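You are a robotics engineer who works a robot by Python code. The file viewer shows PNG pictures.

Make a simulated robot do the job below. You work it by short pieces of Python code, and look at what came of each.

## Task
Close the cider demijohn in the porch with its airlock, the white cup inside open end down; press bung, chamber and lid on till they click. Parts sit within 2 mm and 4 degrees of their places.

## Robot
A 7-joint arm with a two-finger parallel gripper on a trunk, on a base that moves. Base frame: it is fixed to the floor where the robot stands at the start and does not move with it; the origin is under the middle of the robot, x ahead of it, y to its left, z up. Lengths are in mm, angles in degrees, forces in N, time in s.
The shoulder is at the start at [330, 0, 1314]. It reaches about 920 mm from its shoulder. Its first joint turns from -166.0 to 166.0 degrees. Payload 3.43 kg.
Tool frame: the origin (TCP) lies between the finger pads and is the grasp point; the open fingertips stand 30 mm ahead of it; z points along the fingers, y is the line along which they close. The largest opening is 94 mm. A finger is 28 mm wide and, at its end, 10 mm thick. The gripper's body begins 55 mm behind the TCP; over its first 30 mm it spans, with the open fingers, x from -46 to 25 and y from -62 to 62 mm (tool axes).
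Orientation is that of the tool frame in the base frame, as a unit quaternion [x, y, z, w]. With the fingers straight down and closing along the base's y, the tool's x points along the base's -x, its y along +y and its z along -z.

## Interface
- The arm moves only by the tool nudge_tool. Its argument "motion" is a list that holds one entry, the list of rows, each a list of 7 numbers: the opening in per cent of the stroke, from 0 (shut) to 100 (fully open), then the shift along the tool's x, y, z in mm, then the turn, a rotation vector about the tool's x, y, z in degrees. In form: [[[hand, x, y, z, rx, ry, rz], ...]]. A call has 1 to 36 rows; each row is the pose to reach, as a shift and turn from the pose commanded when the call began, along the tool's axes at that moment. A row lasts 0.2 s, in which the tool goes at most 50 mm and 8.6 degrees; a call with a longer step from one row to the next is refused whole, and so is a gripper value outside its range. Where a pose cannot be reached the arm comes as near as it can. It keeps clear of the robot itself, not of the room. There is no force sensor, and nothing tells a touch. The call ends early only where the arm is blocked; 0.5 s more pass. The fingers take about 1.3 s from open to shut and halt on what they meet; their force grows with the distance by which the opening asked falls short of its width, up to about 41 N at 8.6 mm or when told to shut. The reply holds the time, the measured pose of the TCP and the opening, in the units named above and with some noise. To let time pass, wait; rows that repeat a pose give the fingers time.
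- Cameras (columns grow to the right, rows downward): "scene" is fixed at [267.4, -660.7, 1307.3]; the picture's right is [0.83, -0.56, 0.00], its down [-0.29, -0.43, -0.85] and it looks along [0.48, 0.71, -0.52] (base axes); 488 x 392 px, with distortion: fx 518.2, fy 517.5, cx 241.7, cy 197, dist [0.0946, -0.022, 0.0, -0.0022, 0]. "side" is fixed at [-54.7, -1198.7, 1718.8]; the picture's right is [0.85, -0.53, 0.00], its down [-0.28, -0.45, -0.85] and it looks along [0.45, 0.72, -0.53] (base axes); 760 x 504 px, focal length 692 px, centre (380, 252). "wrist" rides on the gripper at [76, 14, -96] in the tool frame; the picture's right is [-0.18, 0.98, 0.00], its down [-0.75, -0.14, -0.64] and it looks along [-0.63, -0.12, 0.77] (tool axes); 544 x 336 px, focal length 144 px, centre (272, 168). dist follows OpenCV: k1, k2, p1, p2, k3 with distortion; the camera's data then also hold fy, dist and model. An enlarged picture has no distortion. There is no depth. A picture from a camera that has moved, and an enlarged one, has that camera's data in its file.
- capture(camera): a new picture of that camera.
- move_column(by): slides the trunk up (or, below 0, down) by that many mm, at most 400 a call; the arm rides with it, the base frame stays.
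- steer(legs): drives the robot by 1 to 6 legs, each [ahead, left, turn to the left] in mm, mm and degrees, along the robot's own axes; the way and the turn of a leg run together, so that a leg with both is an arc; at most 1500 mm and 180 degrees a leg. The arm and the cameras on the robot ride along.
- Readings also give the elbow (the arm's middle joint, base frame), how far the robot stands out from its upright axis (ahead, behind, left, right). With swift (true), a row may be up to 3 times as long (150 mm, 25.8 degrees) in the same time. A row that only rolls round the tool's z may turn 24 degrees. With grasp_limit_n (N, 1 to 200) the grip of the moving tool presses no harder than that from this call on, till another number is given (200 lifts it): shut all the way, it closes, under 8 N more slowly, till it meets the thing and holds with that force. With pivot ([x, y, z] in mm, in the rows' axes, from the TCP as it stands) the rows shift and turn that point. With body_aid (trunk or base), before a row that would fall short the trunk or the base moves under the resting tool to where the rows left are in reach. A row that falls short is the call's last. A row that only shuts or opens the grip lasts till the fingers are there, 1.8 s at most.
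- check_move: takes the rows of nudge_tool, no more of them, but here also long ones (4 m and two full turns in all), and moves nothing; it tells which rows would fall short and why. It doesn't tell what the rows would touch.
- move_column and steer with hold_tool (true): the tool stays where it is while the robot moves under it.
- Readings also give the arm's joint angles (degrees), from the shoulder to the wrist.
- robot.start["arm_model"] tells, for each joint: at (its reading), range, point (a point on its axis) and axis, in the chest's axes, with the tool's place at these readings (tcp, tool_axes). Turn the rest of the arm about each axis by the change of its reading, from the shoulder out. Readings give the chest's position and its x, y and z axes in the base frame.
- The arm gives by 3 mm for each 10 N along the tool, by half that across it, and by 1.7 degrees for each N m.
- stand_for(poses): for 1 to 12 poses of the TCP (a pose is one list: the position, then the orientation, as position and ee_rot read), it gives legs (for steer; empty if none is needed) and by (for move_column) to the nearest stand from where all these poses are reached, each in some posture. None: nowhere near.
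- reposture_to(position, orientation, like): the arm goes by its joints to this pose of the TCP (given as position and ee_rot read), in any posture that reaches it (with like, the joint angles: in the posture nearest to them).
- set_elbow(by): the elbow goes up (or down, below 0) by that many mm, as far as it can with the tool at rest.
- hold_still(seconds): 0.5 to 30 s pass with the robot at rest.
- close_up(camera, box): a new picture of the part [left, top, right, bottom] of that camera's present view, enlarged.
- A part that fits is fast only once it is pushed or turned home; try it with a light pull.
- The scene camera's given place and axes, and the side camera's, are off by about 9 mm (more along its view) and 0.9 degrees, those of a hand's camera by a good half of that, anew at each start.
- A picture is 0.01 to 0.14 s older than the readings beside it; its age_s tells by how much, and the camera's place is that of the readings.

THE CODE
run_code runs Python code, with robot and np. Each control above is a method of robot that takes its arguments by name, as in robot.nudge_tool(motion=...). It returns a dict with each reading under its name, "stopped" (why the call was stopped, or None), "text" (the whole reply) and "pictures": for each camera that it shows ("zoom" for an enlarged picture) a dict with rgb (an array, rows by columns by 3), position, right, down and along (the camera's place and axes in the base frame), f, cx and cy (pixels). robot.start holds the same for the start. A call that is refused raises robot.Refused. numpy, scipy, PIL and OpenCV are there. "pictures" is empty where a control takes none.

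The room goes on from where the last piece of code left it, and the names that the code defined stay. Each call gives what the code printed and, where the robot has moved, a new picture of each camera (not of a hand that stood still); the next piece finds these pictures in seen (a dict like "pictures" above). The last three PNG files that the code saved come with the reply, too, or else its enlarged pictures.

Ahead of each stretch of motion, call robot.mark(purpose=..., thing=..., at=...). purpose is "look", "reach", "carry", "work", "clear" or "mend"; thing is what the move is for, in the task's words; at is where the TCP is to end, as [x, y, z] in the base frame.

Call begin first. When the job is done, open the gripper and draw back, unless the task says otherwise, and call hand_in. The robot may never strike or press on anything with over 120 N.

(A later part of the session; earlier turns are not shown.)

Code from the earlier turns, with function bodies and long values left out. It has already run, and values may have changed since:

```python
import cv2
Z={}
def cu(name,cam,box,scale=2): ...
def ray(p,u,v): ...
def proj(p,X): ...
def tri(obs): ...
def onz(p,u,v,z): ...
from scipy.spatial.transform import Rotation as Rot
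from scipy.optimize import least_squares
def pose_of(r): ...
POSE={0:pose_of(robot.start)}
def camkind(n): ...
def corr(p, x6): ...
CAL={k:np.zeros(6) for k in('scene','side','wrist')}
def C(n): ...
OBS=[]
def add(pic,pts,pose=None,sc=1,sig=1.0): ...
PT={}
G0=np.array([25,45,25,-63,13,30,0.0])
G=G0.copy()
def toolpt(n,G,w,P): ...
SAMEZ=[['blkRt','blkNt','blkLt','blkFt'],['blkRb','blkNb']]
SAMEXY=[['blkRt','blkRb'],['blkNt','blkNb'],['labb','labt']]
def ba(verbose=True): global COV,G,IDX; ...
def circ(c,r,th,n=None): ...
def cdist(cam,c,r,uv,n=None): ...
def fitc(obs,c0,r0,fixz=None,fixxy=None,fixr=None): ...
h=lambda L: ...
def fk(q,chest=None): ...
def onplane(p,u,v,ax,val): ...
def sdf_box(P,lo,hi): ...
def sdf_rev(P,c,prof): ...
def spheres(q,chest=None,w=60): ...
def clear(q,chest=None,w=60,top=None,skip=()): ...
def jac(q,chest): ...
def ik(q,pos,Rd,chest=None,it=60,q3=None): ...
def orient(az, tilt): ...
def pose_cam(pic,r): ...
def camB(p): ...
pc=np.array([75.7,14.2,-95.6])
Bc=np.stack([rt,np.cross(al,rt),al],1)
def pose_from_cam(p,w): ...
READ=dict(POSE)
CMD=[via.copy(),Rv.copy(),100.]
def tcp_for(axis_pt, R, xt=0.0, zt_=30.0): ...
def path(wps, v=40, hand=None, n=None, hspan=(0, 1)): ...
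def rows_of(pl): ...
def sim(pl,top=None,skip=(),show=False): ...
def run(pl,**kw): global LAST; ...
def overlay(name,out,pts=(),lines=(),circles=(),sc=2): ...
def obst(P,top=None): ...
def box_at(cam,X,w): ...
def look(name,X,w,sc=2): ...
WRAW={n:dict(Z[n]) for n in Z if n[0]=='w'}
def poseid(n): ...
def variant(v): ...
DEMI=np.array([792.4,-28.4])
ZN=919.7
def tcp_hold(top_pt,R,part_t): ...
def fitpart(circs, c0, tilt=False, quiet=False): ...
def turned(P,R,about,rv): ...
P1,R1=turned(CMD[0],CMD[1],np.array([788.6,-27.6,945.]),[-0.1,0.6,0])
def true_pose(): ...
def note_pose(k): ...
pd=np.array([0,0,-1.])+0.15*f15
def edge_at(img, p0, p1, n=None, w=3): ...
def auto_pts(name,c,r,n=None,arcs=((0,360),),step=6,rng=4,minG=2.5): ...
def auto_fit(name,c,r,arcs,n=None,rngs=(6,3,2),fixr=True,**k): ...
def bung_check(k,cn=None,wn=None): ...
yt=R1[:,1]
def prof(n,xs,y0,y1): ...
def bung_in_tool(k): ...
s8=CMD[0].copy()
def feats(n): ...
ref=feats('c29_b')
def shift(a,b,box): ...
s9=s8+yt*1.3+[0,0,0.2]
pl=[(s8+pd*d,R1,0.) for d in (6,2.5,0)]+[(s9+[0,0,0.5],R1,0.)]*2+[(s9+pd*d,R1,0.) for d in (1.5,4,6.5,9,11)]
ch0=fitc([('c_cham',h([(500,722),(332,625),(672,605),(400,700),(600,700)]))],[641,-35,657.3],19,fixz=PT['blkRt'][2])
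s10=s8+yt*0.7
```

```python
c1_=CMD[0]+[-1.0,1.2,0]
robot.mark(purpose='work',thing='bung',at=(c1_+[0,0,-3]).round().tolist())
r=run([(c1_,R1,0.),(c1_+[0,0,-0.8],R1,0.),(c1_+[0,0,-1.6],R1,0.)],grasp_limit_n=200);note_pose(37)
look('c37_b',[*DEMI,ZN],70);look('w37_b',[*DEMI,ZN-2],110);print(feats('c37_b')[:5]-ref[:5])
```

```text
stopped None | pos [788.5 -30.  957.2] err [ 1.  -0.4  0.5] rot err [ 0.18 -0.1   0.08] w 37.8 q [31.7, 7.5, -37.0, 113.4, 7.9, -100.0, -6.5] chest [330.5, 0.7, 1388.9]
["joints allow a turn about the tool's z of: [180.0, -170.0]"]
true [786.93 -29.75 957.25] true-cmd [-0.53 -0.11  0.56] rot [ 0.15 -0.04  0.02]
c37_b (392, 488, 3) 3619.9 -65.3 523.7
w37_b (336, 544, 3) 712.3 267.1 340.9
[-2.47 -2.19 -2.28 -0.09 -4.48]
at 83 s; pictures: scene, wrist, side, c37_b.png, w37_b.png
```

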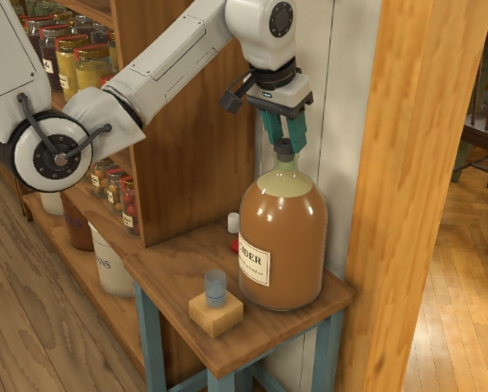

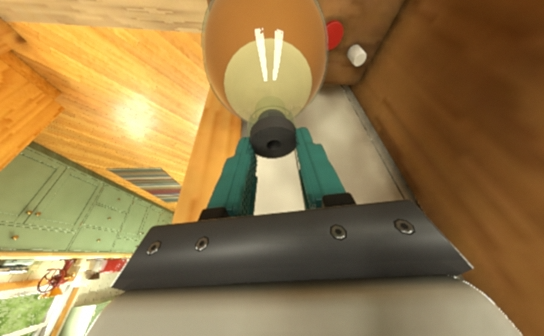

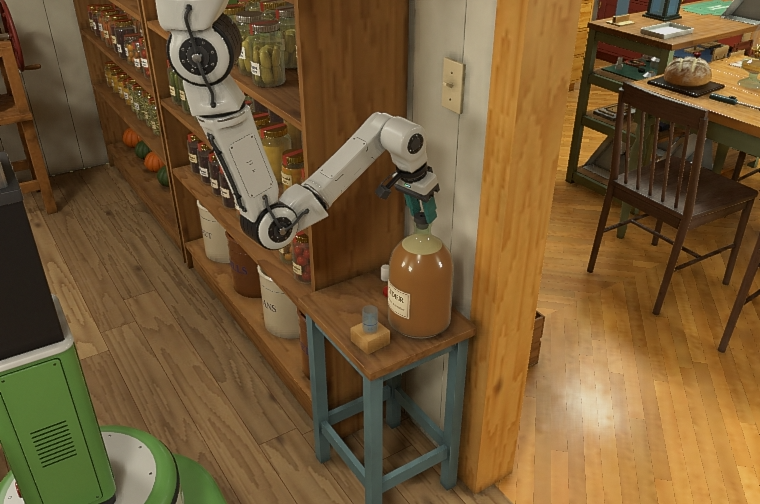

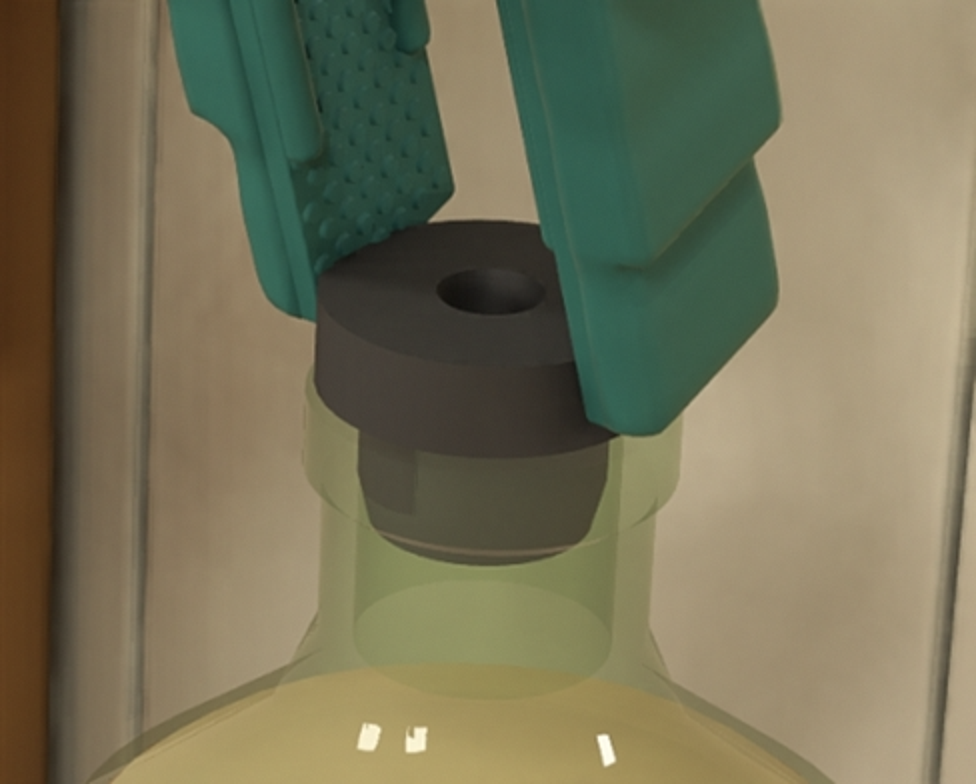

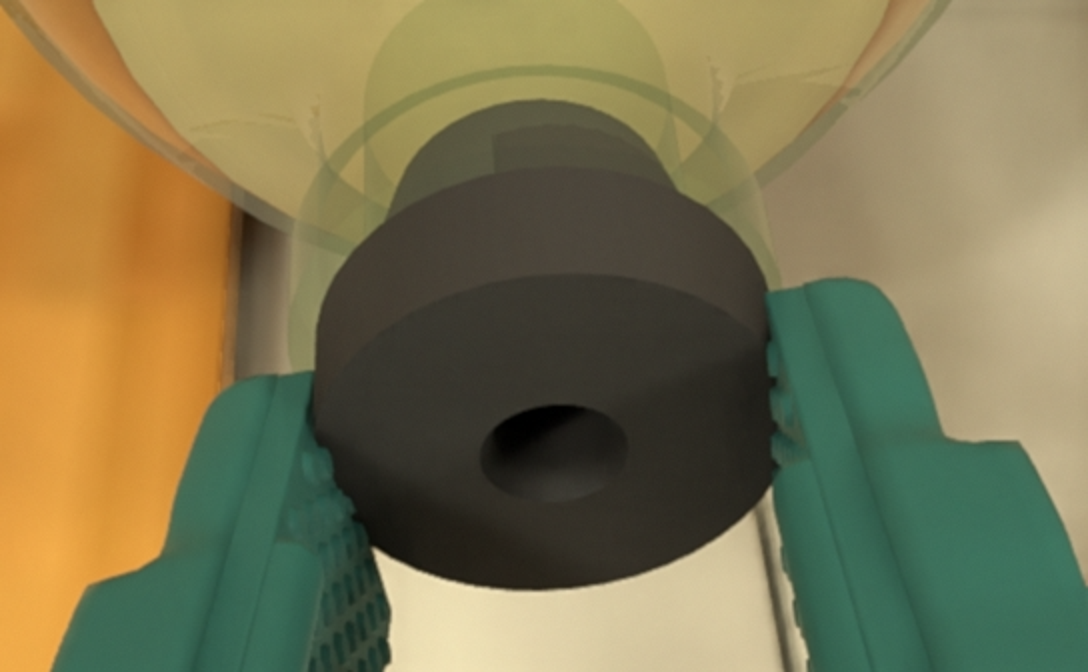

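```python
s11=CMD[0]+[0.5,-0.1,-1.3]
robot.mark(purpose='work',thing='bung',at=s11.round().tolist())
r=run([(s11+pd*d,R1,0.) for d in (0,2.5,5,7.5,10,10,10,7,4.5,2.7,1.5)])
Rc=orient(15,28);CHT=718.0;CHXY=np.array([641.0,-34.9])
gc=np.array([*CHXY,CHT-15])-Rc@np.array([2,0,17.])
prec=gc-Rc[:,2]*52
robot.mark(purpose='clear',thing='bung',at=(s11+[-12,-3,25]).round().tolist())
r=run([(CMD[0],R1,62.)])
look('c38_b',[*DEMI,ZN],70);look('w38_b',[*DEMI,ZN-2],110);note_pose(38);bung_check(38)
TOP=932
pl=path([(s11+[-14,-4,22],R1),(np.array([700,-42,950.]),orient(15,23)),(np.array([630,-44,850.]),orient(15,27)),(prec,Rc)],v=40,hand=66)
sim(pl,show=True,skip=('cham',))
```

```text
stopped None | pos [786.4 -29.9 955.8] err [-1.8 -0.2  1.9] rot err [ 0.29 -0.09  0.1 ] w 38.2 q [31.5, 7.5, -36.8, 113.2, 7.9, -99.8, -6.5] chest [330.4, 0.7, 1388.8]
["joints allow a turn about the tool's z of: [180.0, -170.0]"]
stopped None | pos [788.6 -31.2 953.6] err [ 0.4 -1.5 -0.3] rot err [ 0.29 -0.09  0.1 ] w 58.0 q [31.5, 7.4, -36.8, 112.9, 7.8, -99.5, -6.6] chest [330.4, 0.7, 1388.9]
["joints allow a turn about the tool's z of: [180.0, -170.0]"]
c38_b (392, 488, 3) 3619.9 -65.3 523.7
w38_b (336, 544, 3) 712.3 267.1 331.1
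true [787.59 -29.1  954.83] true-cmd [-0.6   0.58  0.93] rot [0.11 0.08 0.07]
left 316.57 plug bottom 574.88 flange bottom 467.71
wrist lateral 0.73 along 0.16
0 [784. -31. 966.] [  32.    7.  -37.  115.    8. -102.   -7.] 0.0
1 [764. -35. 976.] [  33.    5.  -36.  119.    7. -104.   -8.] 0.0
2 [723. -40. 962.] [  35.   -3.  -35.  125.    4. -101.  -15.] 0.0
3 [690. -42. 942.] [ 37. -11. -32. 127.   2. -96. -21.] 0.0
4 [662. -43. 912.] [ 38. -18. -29. 127.   2. -89. -26.] 0.0
5 [640. -44. 874.] [ 39. -23. -26. 124.   4. -81. -32.] 0.0
6 [626. -44. 837.] [ 39. -26. -23. 120.   6. -73. -36.] 0.0
7 [616. -44. 798.] [ 40. -27. -21. 114.   8. -67. -39.] 0.0
8 [612. -43. 773.] [ 40. -26. -21. 110.   9. -63. -40.] 0.0
9 [611. -43. 765.] [ 40. -26. -20. 108.   9. -61. -41.] 0.0
10 rows; end q [ 40. -26. -20. 108.   9. -61. -41.] {'panel': (164, 'wrist', 0), 'wall': (100, 'body', 0), 'demi': (27, 'fing', 0), 'table': (134, 'fing', 9)}
every row is in reach
at 86 s; pictures: scene, wrist, side, c38_b.png, w38_b.png
```

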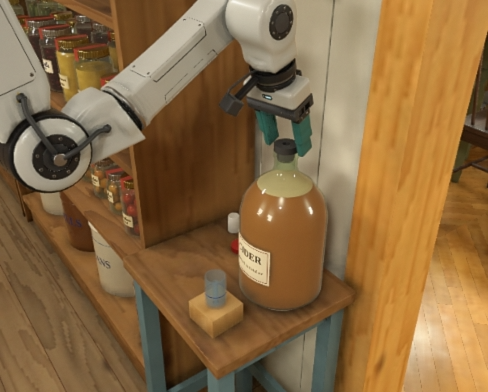

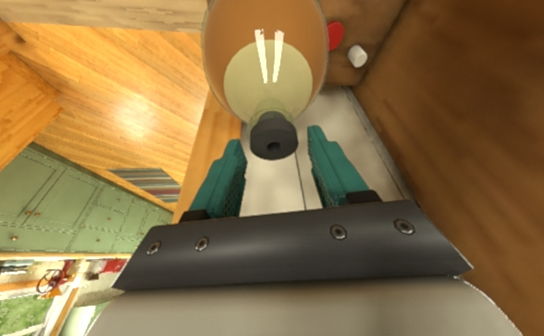

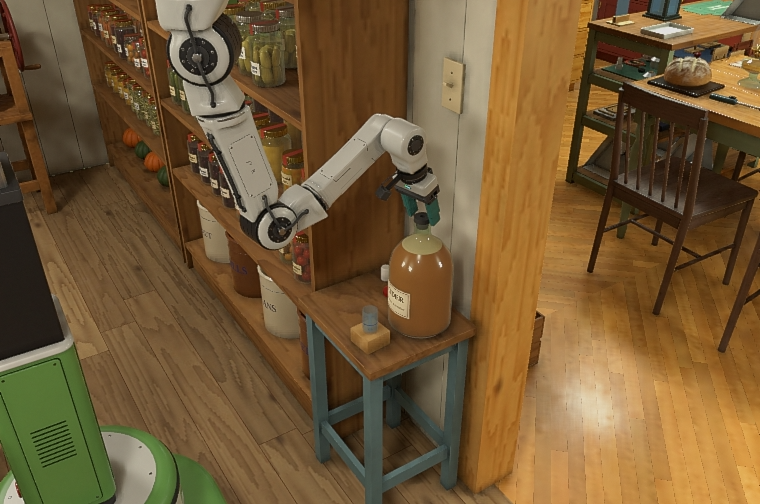

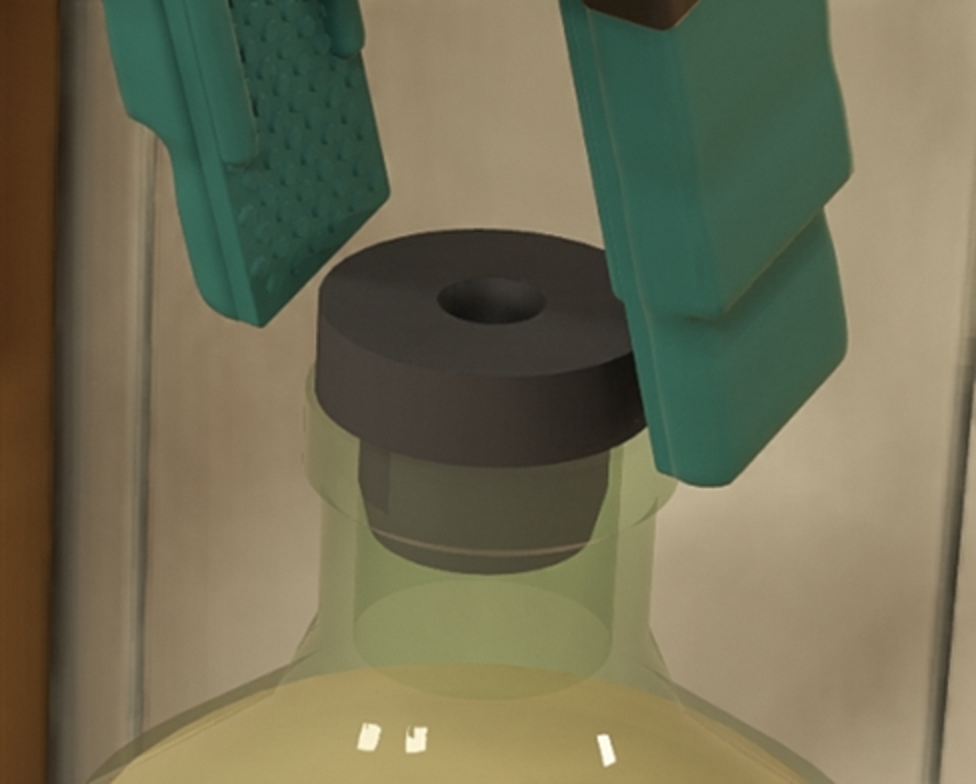

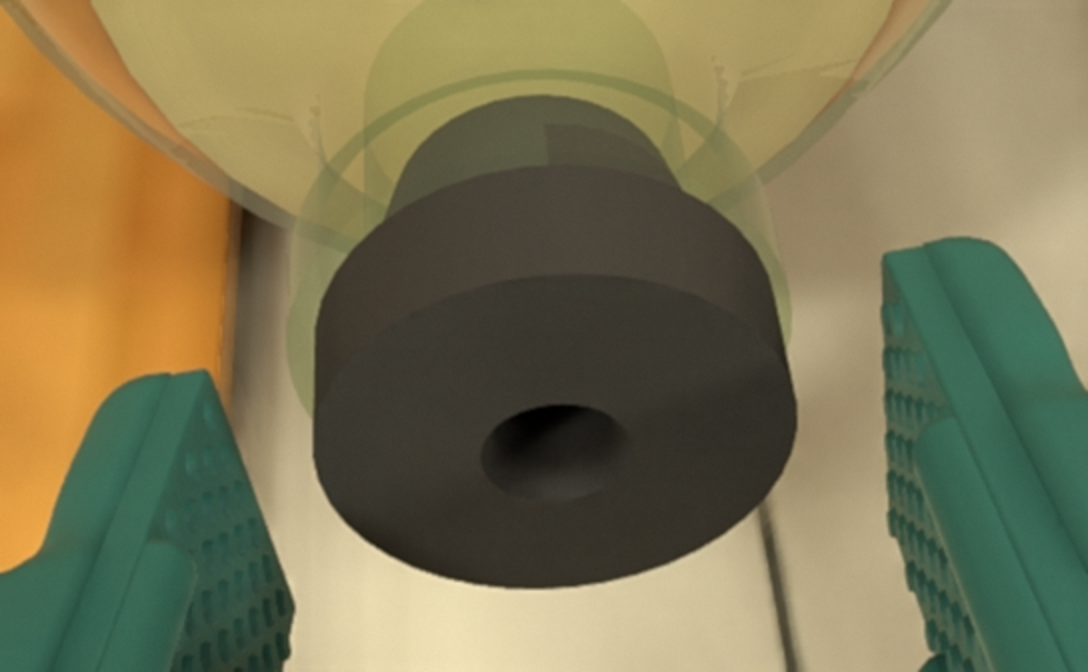

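```python
robot.mark(purpose='reach',thing='chamber',at=gc.round().tolist())
r=run(pl);note_pose(39)
look('w39_b',[*CHXY,690],170);look('c39_b',[*CHXY,705],110);look('c39_n',[*DEMI,ZN],70)
```

```text
stopped None | pos [610.1 -43.  764.4] err [-1.3 -0.2 -0.5] rot err [0.03 0.46 0.3 ] w 61.9 q [41.8, -26.2, -21.6, 107.9, 8.9, -61.8, -42.0] chest [330.3, 0.8, 1389.1]
["joints allow a turn about the tool's z of: [310.0, -290.0]"]
true [611.22 -43.2  762.99] true-cmd [-0.19 -0.37 -1.88] rot [0.03 0.33 0.3 ]
w39_b (336, 544, 3) 461.3 268.8 326.4
c39_b (392, 488, 3) 2306.2 362.0 -181.2
c39_n (392, 488, 3) 3619.9 -65.3 523.7
at 88 s; pictures: scene, wrist, side, w39_b.png, c39_b.png, c39_n.png
```

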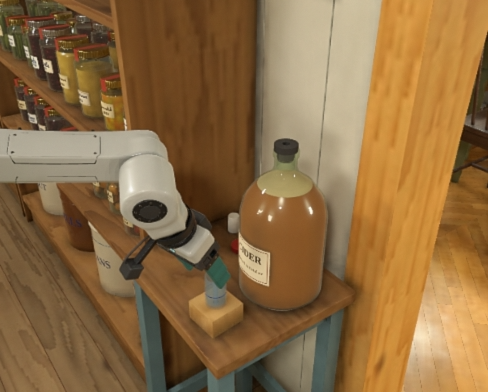

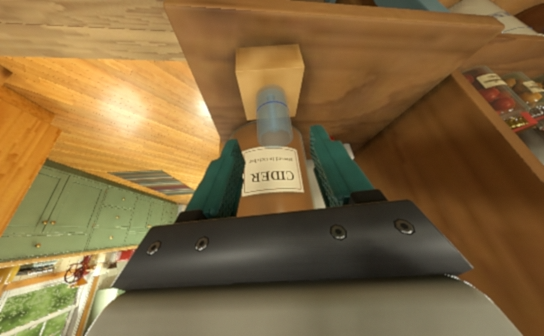

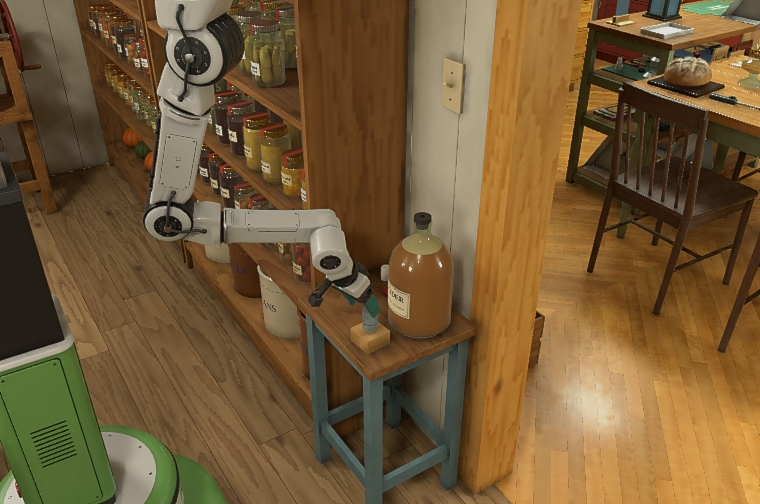

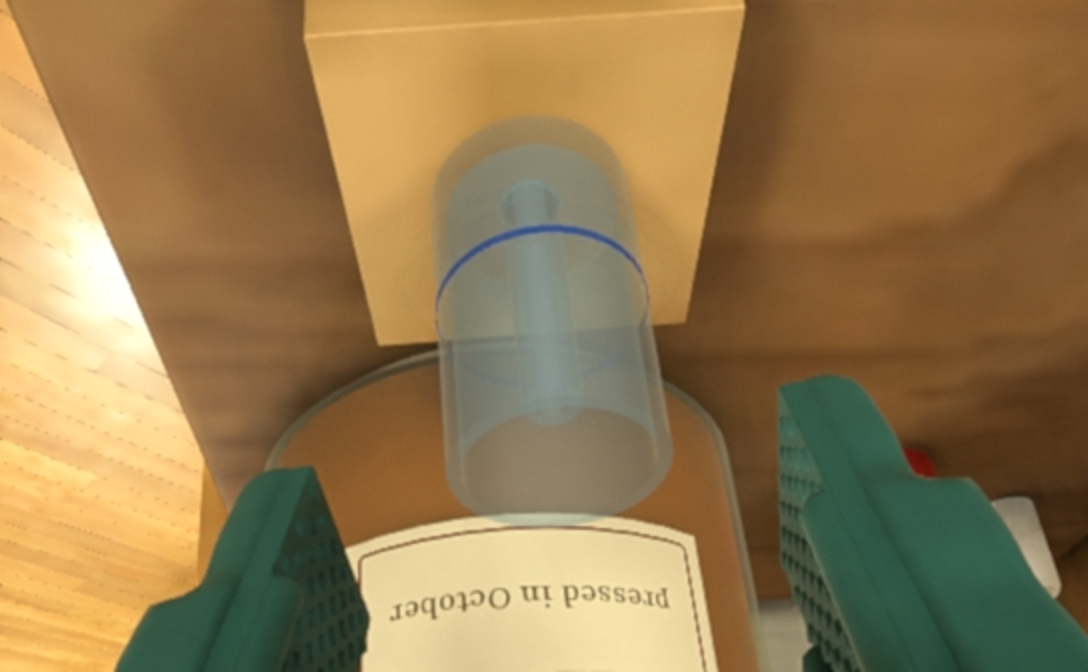

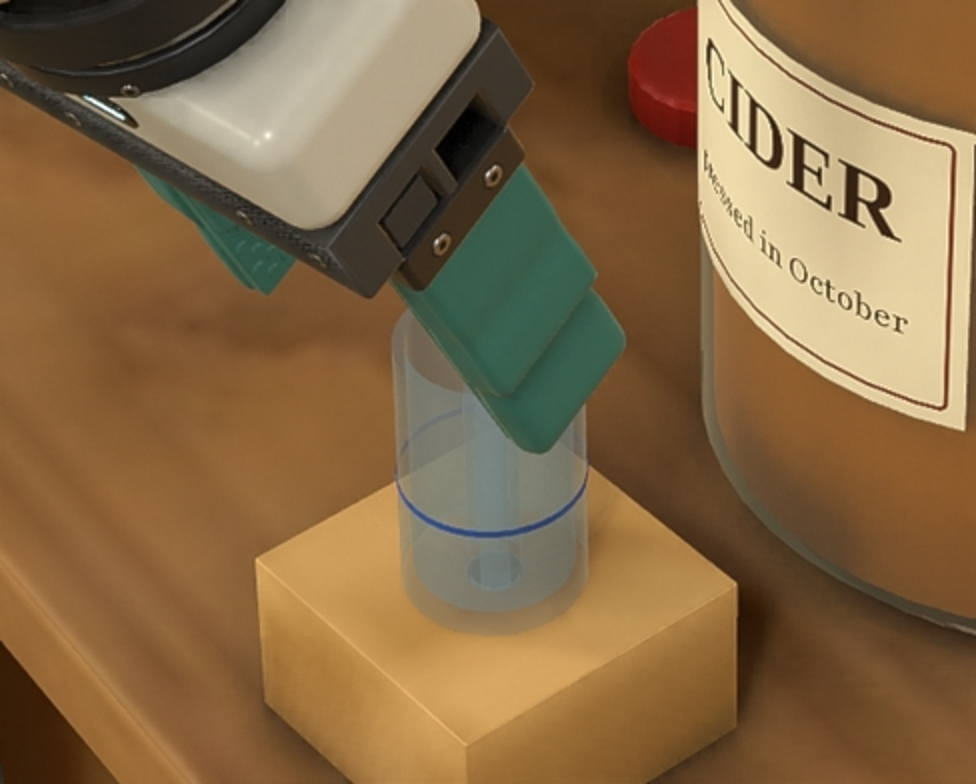

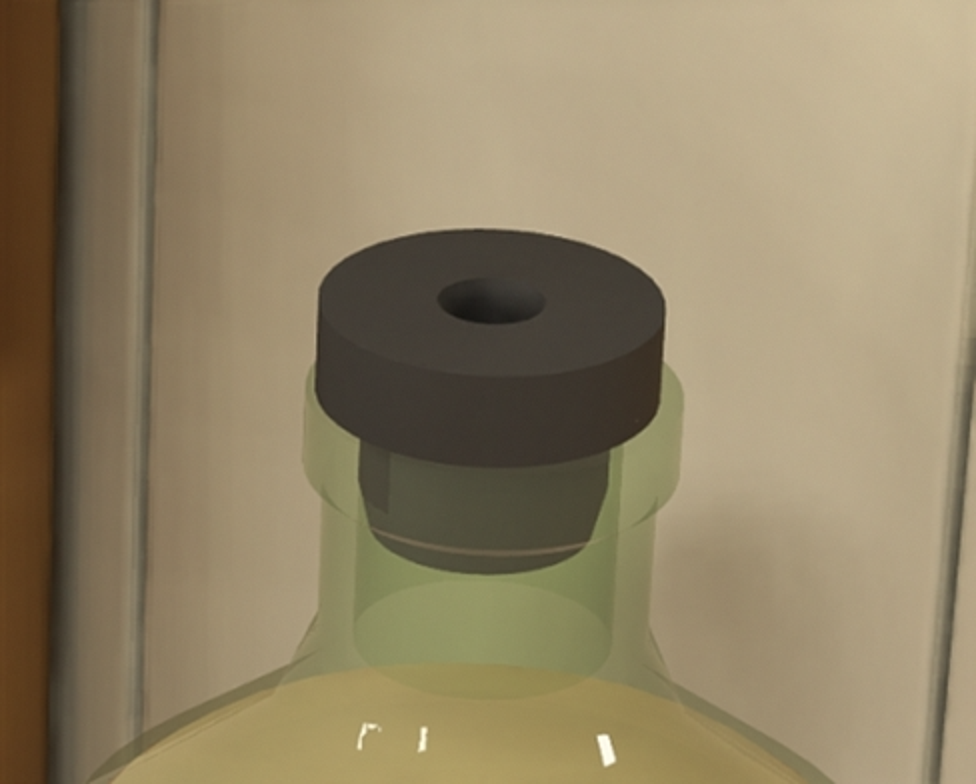

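```python
add('w39_b',{'blkNt':(305,38),'blkLt':(745,7),'blkRt':(378,345),'blkFt':(686,322)},None,2)
DP={}
def base_pose(k):
    # mean of the reading and of the wrist camera's own data
    t,R,w=READ[k];ws=[n for n in WRAW if poseid(n)==k]
    if ws:
        t2,R2,_=pose_from_cam(WRAW[ws[0]],w);t=(t+t2)/2;R=Rot.from_matrix([R,R2]).mean().as_matrix()
    return t,R,w
def apply_dp(bp,d): return bp[0]+d[:3],Rot.from_rotvec(np.radians(d[3:])).as_matrix()@bp[1],bp[2]
def wcam(n,ps):
    B=ps[1]@Bc;return dict(WRAW[n],position=ps[0]+ps[1]@pc,right=B[:,0],down=B[:,1],along=B[:,2])
def sync():
    for n in Z:
        if n[0]=='w' and n not in WRAW: WRAW[n]=dict(Z[n])
    for k in READ: POSE[k]=apply_dp(base_pose(k),DP.get(k,np.zeros(6)))
    for n in WRAW: Z[n]=wcam(n,POSE[poseid(n)])
def ba2(verbose=True):
    global G
    sync()
    names=sorted({o[1] for o in OBS if o[1][0] not in 'SF'})
    for n in names:
        if n not in PT: PT[n]=tri([(C(o[0]),o[2],o[3]) for o in OBS if o[1]==n])[0]
    ks=sorted({o[4] for o in OBS if o[4] is not None}|{poseid(o[0]) for o in OBS if o[0][0]=='w'});BP={k:base_pose(k) for k in ks}
    n0=25+3*len(names)
    x0=np.concatenate([CAL['scene'],CAL['side'],CAL['wrist'],G]+[PT[n] for n in names]+[DP.get(k,np.zeros(6)) for k in ks])
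    pics=sorted({o[0] for o in OBS})
    def res(x,ret=False):
        cal={'scene':x[:6],'side':x[6:12],'wrist':x[12:18]};g=x[18:25]
        P={n:x[25+3*i:28+3*i] for i,n in enumerate(names)};PS={k:apply_dp(BP[k],x[n0+6*i:n0+6*i+6]) for i,k in enumerate(ks)}
        cams={n:corr(wcam(n,PS[poseid(n)]) if n[0]=='w' else Z[n],cal[camkind(n)]) for n in pics};out=[]
        for pic,n,u,v,ps,sig in OBS:
            if n[0] in 'SF' or n.startswith('T_'): t,R,w=PS[ps];X=t+R@toolpt(n,g,w,P)
            else: X=P[n]
            out.append((proj(cams[pic],X)-[u,v])/(sig*.6))
        if ret: return out
        out=[np.concatenate(out),x[:6]/[6,6,10,.6,.6,.6],x[6:12]/[6,6,10,.6,.6,.6],x[12:18]/[3.5,3.5,7,.4,.4,.4],(g-G0)/[5,10,10,5,2,.4,.8],x[n0:]/np.tile([.6,.6,.6,.08,.08,.08],len(ks))]
        for s in SAMEZ:
            s=[n for n in s if n in P];out.append(np.array([(P[n][2]-P[s[0]][2])/.1 for n in s[1:]]))
        for s in SAMEXY:
            if all(n in P for n in s): out.append((P[s[0]][:2]-P[s[1]][:2])/.15)
        return np.concatenate(out)
    s=least_squares(res,x0,loss='soft_l1',f_scale=2,x_scale='jac');x=s.x
    CAL['scene'],CAL['side'],CAL['wrist']=x[:6],x[6:12],x[12:18];G=x[18:25]
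    for i,n in enumerate(names): PT[n]=x[25+3*i:28+3*i]
    for i,k in enumerate(ks): DP[k]=x[n0+6*i:n0+6*i+6]
    sync()
    if verbose:
        np.set_printoptions(precision=2,suppress=True,linewidth=150);print(CAL,'\nG',G)
        print({n:PT[n].round(1).tolist() for n in names});print({k:DP[k].round(2).tolist() for k in ks})
        rr=res(x,True);print('rms',np.sqrt(np.mean(np.square(rr))),[(o[:2],(r_*o[5]*.6).round(1).tolist()) for o,r_ in zip(OBS,rr) if np.abs(r_).max()>2.5])
ba2()
CM={'bot':(0,19.05,[('c_cham',h([(500,722),(332,625),(672,605),(400,700),(600,700)])),('w39_b',h([(530,115),(470,135),(590,128)])),('s_ch',[(344,299),(310,291),(380,289)])]),
    'line':(27,19.3,[('c_cham',h([(319,422),(673,410),(495,538),(380,508),(610,503)])),('w39_b',h([(545,228),(438,310),(649,303),(480,247),(615,245)])),('s_ch',[(343,234),(284,202),(403,199),(305,225),(382,223)])]),
    'top':(60,19.05,[('c_cham',h([(312,190),(665,182),(490,69),(490,305)])),('w39_b',h([(446,470),(672,455),(555,528),(480,512),(640,505)])),('s_ch',[(282,114),(402,112),(342,79)])])}
cm=fitpart(CM,[641,-35,658]);cmt=fitpart(CM,[641,-35,658],tilt=True)
t,R,_=POSE[39];print('hand',t,'cmd',CMD[0],'grip point in tool',R.T@(cm[0]+[0,0,45]-t))
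```

```text
{'scene': array([ 2.24, -7.08, 18.47,  0.39,  0.24,  0.08]), 'side': array([ 3.71,  0.43, -2.75,  0.34, -0.18, -0.14]), 'wrist': array([-2.84, -1.5 , 13.66,  0.09,  0.1 , -0.07])} 
G [ 24.33  39.42  21.61 -63.83  13.5   30.08   0.84]
{'T_led': [25.8, 6.4, -88.8], 'blkFt': [671.1, 4.0, 658.2], 'blkLt': [601.8, -4.2, 658.2], 'blkNb': [610.1, -73.2, 619.0], 'blkNt': [610.2, -73.2, 658.2], 'blkRb': [679.0, -65.3, 619.0], 'blkRt': [679.1, -65.4, 658.2], 'bung': [723.5, 178.2, 648.9], 'cupt': [824.1, 185.2, 659.6], 'labb': [726.6, -77.2, 684.1], 'labt': [726.7, -77.2, 759.1]}
{0: [-0.25, -0.21, 0.14, 0.02, -0.0, -0.01], 1: [0.21, -0.24, 0.39, 0.02, 0.02, -0.02], 2: [-0.36, 0.24, 0.35, -0.05, -0.02, -0.02], 3: [-0.19, 0.01, -0.16, -0.01, -0.03, 0.02], 4: [0.32, -0.06, -0.18, -0.0, -0.0, 0.0], 5: [-0.32, 0.27, 0.07, -0.0, -0.0, -0.01], 7: [0.03, -0.18, -0.29, 0.0, -0.0, 0.0], 39: [0.47, 0.15, -0.33, -0.01, -0.02, 0.02]}
rms 0.6333139842923511 [(('c_ch', 'blkLt'), [-0.2, -2.0])]
c [640.43 -34.61 658.67] sd [0.17 0.21 0.36] tilt deg [-0. -0.] {'bot': (0.0, 19.02), 'line': (26.92, 19.29), 'top': (59.71, 19.11)} rms 0.83
c [640.84 -33.89 658.35] sd [0.28 0.4  0.4 ] tilt deg [-0.58 -1.02] {'bot': (-0.0, 19.09), 'line': (27.32, 19.3), 'top': (60.11, 19.03)} rms 0.73
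hand [611.13 -42.95 763.36] cmd [611.42 -42.83 764.86] grip point in tool [ 0.71  0.17 67.02]
at 88 s; pictures: none, as the robot has not moved
```

```python
gc=np.array([640.6,-34.8,703.6])-Rc@np.array([2,0,17.])
robot.mark(purpose='reach',thing='chamber',at=gc.round().tolist())
pl=path([(gc,Rc)],v=18,hand=54);pl.append((gc,Rc,0.))
r=run(pl);note_pose(40)
look('w40_b',[*CHXY,690],170);look('c40_b',[*CHXY,690],110)
robot.mark(purpose='carry',thing='chamber',at=(gc+[0,0,52]).round().tolist())
if 30<r['width']<40:
    r=run([(gc+[0,0,z],Rc,0.) for z in (3,10,20,32,44,52)]);note_pose(41)
    look('w41_b',[*CHXY,715],190);look('c41_b',[*CHXY,700],110)
```

```text
stopped None | pos [633.9 -36.4 719.1] err [-0.7  0.  -0.4] rot err [-0.19 -0.15  0.1 ] w 36.6 q [41.7, -21.4, -24.5, 96.3, 8.8, -53.7, -39.6] chest [330.3, 0.8, 1389.1]
["joints allow a turn about the tool's z of: [310.0, -320.0]"]
true [634.25 -36.54 718.42] true-cmd [-0.35 -0.13 -1.13] rot [-0.16 -0.02  0.2 ]
w40_b (336, 544, 3) 461.3 268.8 256.0
c40_b (392, 488, 3) 2295.3 357.2 -207.7
stopped None | pos [634.3 -36.6 772.1] err [-0.3 -0.2  0.6] rot err [-0.22 -0.19  0.23] w 36.6 q [42.3, -24.1, -25.1, 107.2, 6.8, -62.2, -38.4] chest [330.3, 0.8, 1388.8]
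["joints allow a turn about the tool's z of: [300.0, -280.0]"]
true [633.78 -36.65 772.06] true-cmd [-0.82 -0.24  0.51] rot [-0.18  0.06  0.21]
w41_b (336, 544, 3) 410.5 274.8 318.9
c41_b (392, 488, 3) 2306.2 357.6 -189.9
at 93 s; pictures: scene, wrist, side, c40_b.png, w41_b.png, c41_b.png
```

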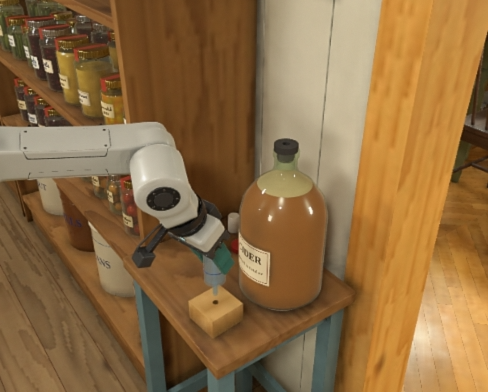

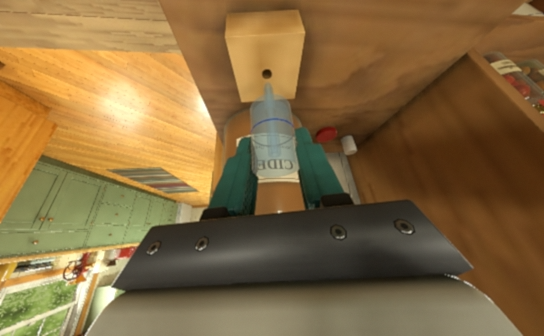

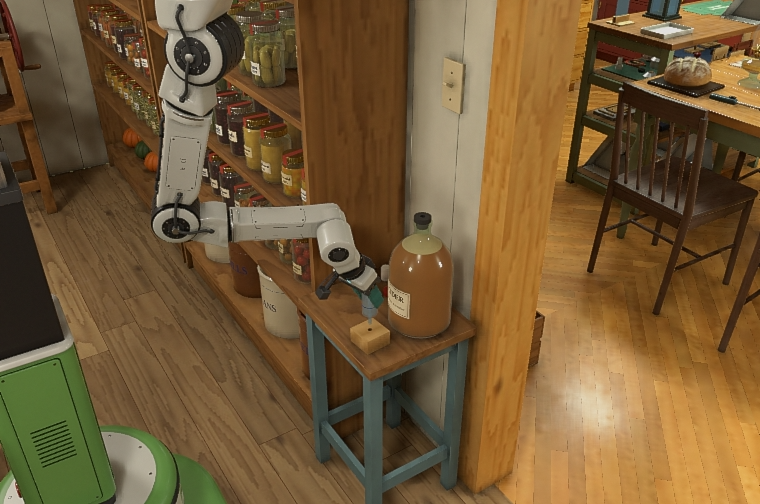

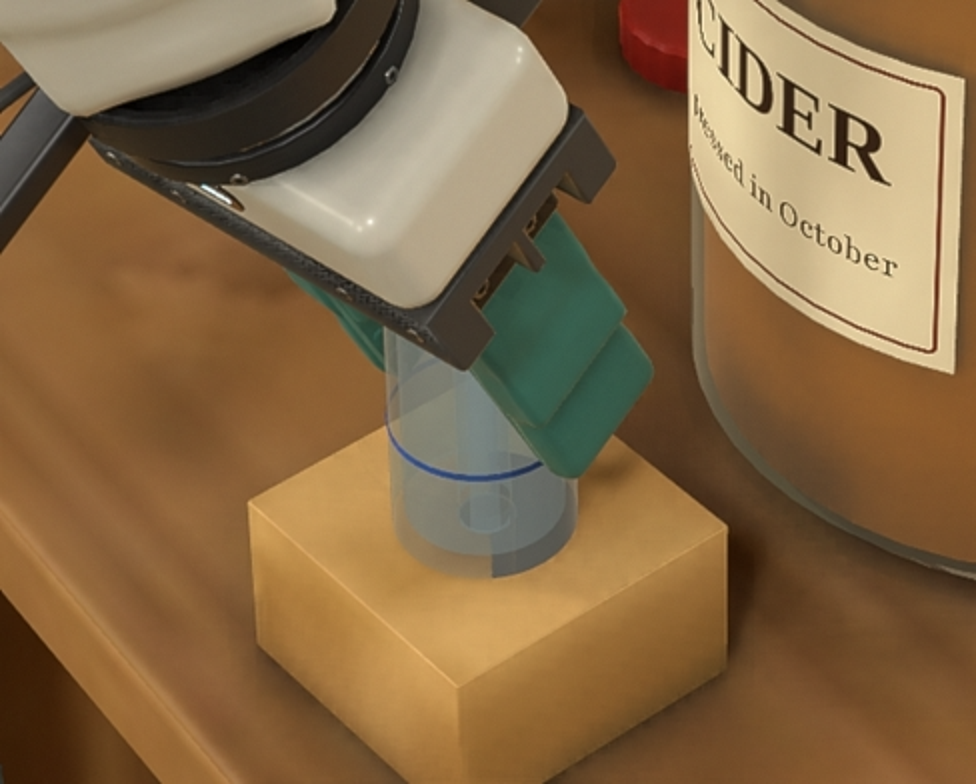

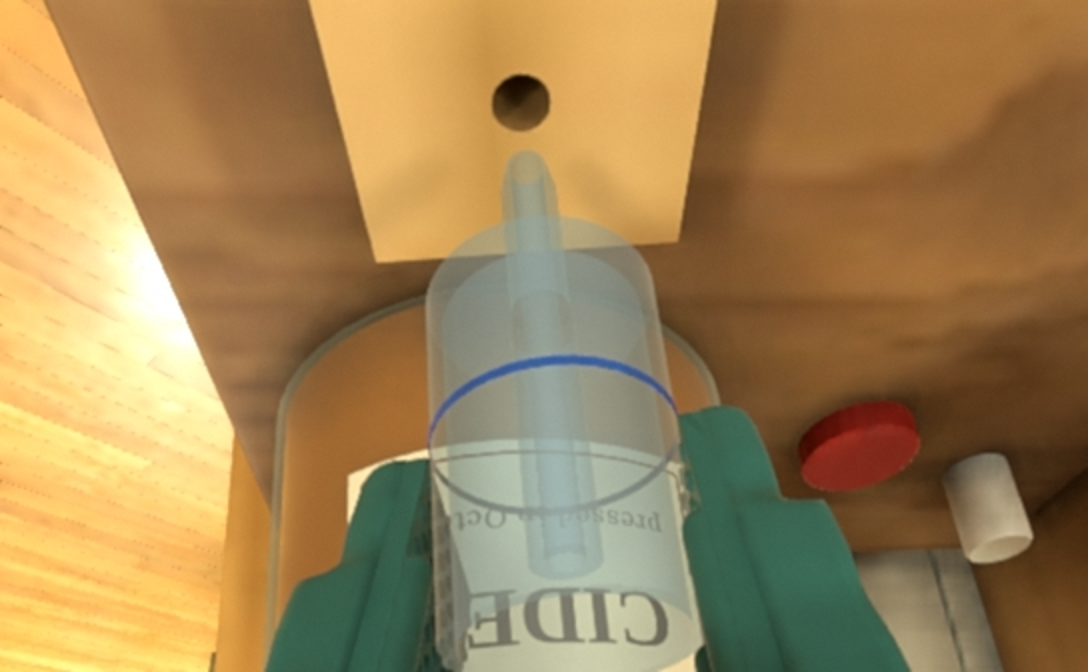

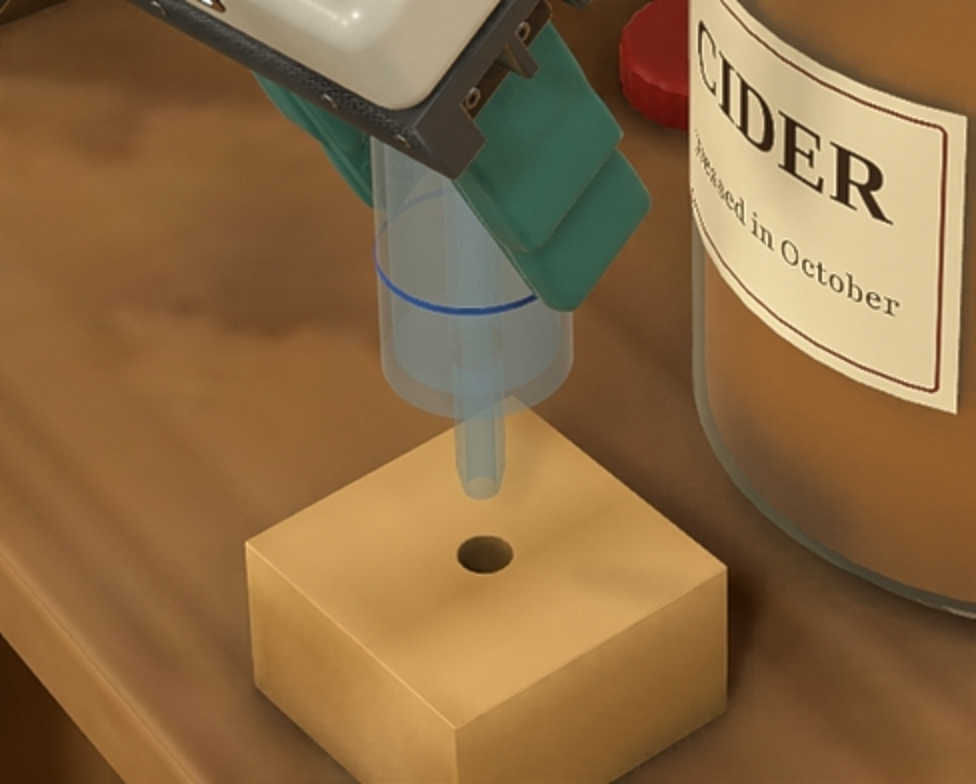

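View w41_b.png

```text
The path w41_b.png is not an absolute path, it should start with `/`. Maybe you meant /w41_b.png?
```

```python
import os
print(os.getcwd())
t,R,_=POSE[41]
print(t,R)
Xc=t+R@np.array([2,0,17.])
print(Xc)
look('c41_c',Xc+[0,0,-25],75)
look('s41_c',Xc+[0,0,-25],70)
look('w41_c',Xc+[0,0,-20],150)
sync()
```

```text
/workdir/runs/start0
[633.78 -36.65 772.06] [[-0.85 -0.26  0.45]
 [-0.23  0.96  0.12]
 [-0.47 -0.   -0.88]]
[639.76 -35.07 756.1 ]
c41_c (392, 488, 3) 3335.3 418.2 -276.4
s41_c (504, 760, 3) 7517.1 488.6 -334.3
w41_c (336, 544, 3) 520.8 268.4 296.3
at 93 s; pictures: c41_c.png, s41_c.png, w41_c.png
```

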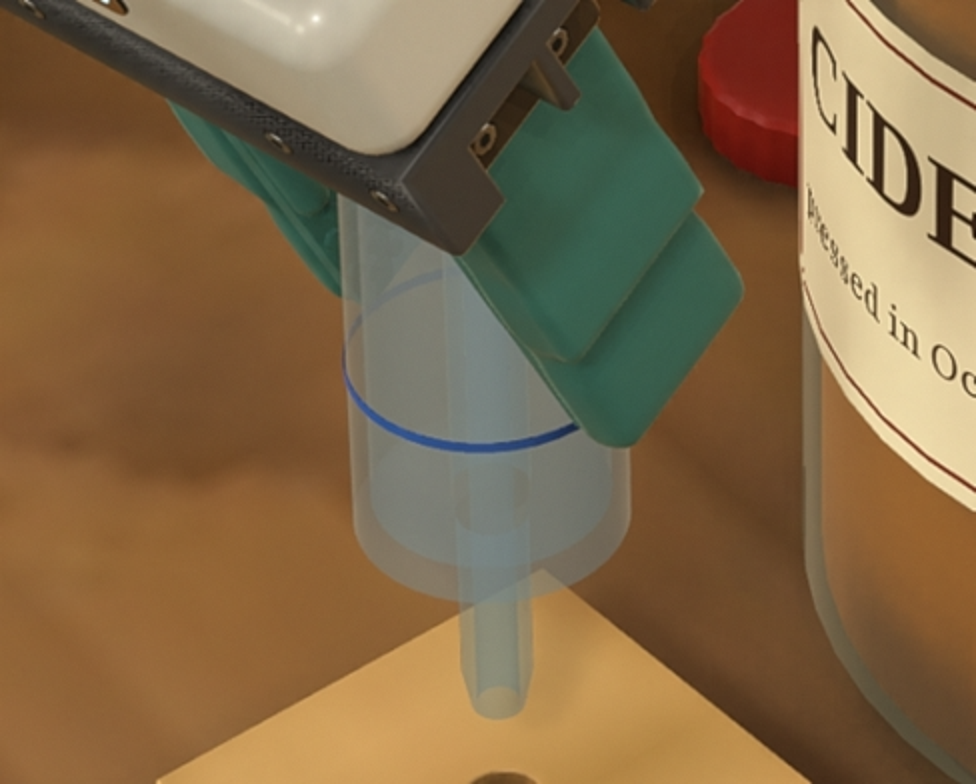

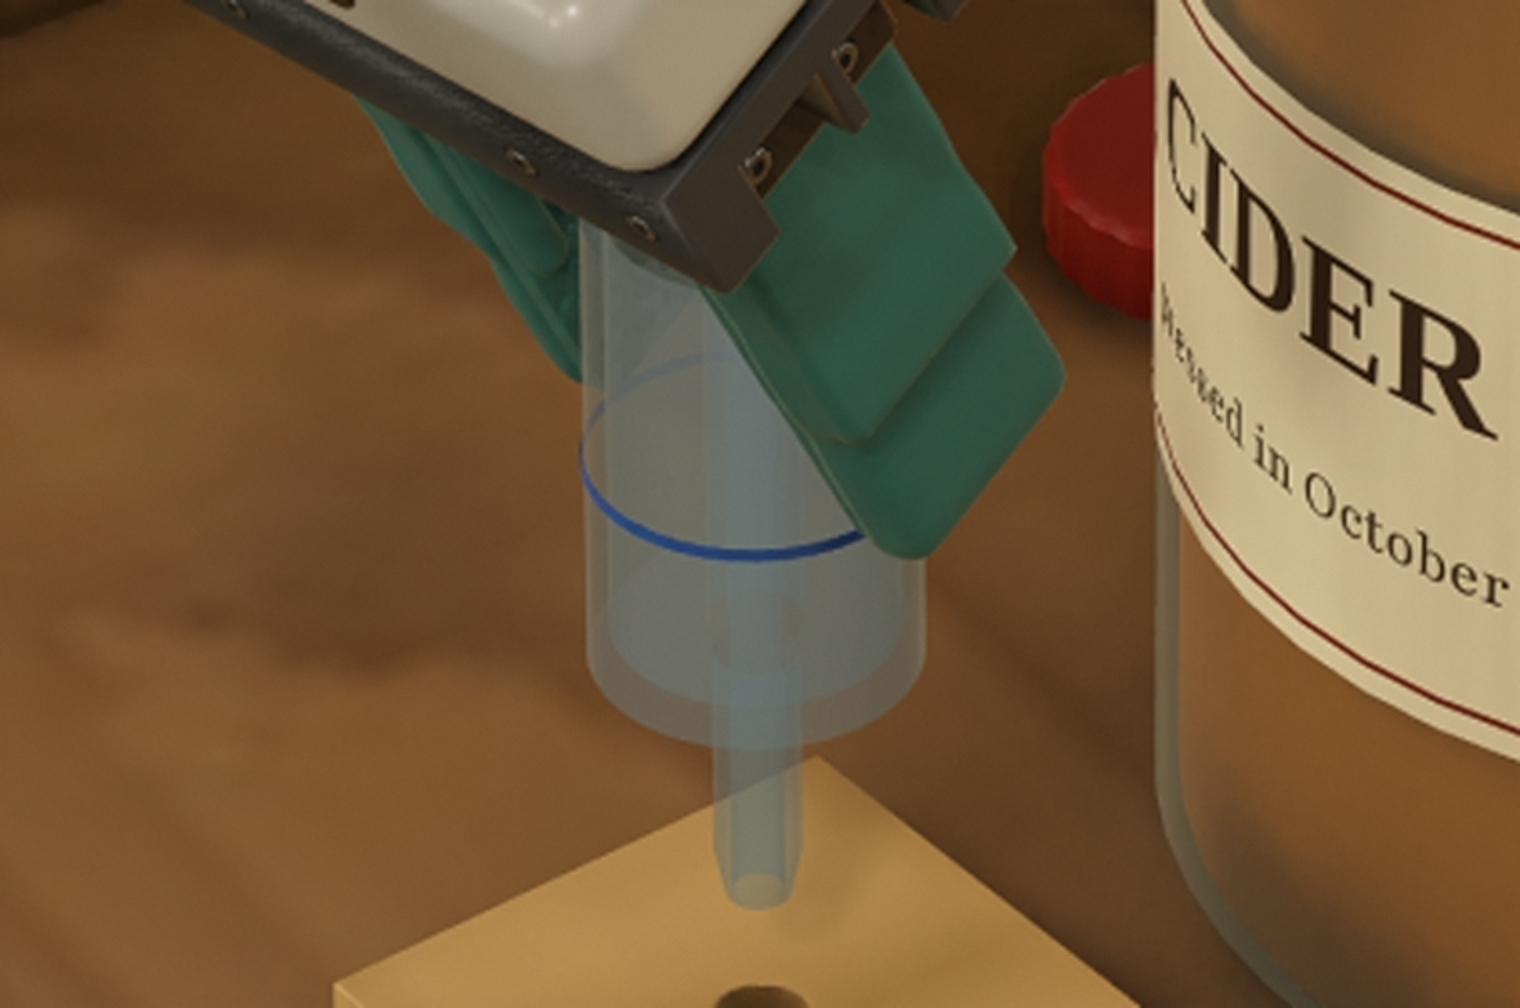

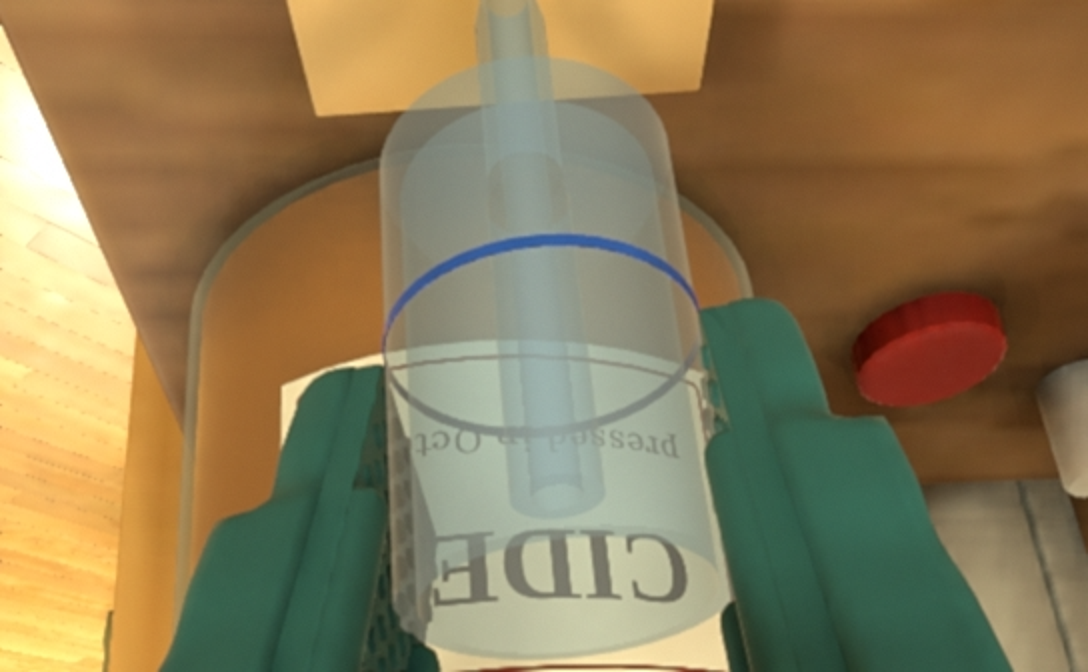

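```python
look('w41_d',Xc+[0,0,-60],90);sync()
circs={'blue':(0,19.3,[('c41_c',h([(344,358),(352,394),(385,424),(430,442),(480,448),(530,442),(570,429)])),
 ('s41_c',h([(582,455),(595,495),(640,531),(700,551),(760,556),(820,549),(860,537)])),
 ('w41_c',h([(385,345),(400,302),(450,263),(500,245),(560,240),(620,250),(670,275),(697,310),(400,385),(450,420),(520,433),(600,425),(660,397),(695,355)]))],1,.3),
 'bot':(-27,19.1,[('c41_c',h([(354,520),(365,556),(400,583),(440,597),(560,590),(600,568),(625,535),(631,510)])),
 ('s41_c',h([(588,660),(605,700),(650,730),(700,744),(820,740),(880,718),(915,685),(926,650)])),
 ('w41_c',h([(381,160),(400,110),(440,75),(520,57),(600,68),(640,95),(665,130)]))],2,.3),
 'top':(33,19.1,[('w41_c',h([(430,635),(480,652),(550,657),(620,648),(690,622),(725,585)]))],2,.3),
 'tip':(-59,3.7,[('c41_c',h([(472,700),(480,713),(498,719),(516,713),(525,697)])),('s41_c',h([(727,888),(738,903),(759,910),(780,903),(792,886)]))],3,.3)}
c,n,d=fitpart(circs,Xc+[0,0,-18],tilt=True)
for nm in ['c41_c','w41_c']:
    overlay(nm,'o_'+nm,circles=[(c+n*d[k][0],d[k][1],n) for k in d])
```

```text
w41_d (336, 544, 3) 871.3 290.1 582.0
c [639.4  -35.54 738.57] sd [0.17 0.15 0.2 ] tilt deg [-0.65 -1.26] {'blue': (0.0, 19.26), 'bot': (-27.49, 19.04), 'top': (32.95, 18.38), 'tip': (-62.46, 3.7)} rms 1.02
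at 93 s; pictures: w41_d.png, o_c41_c.png, o_w41_c.png
```

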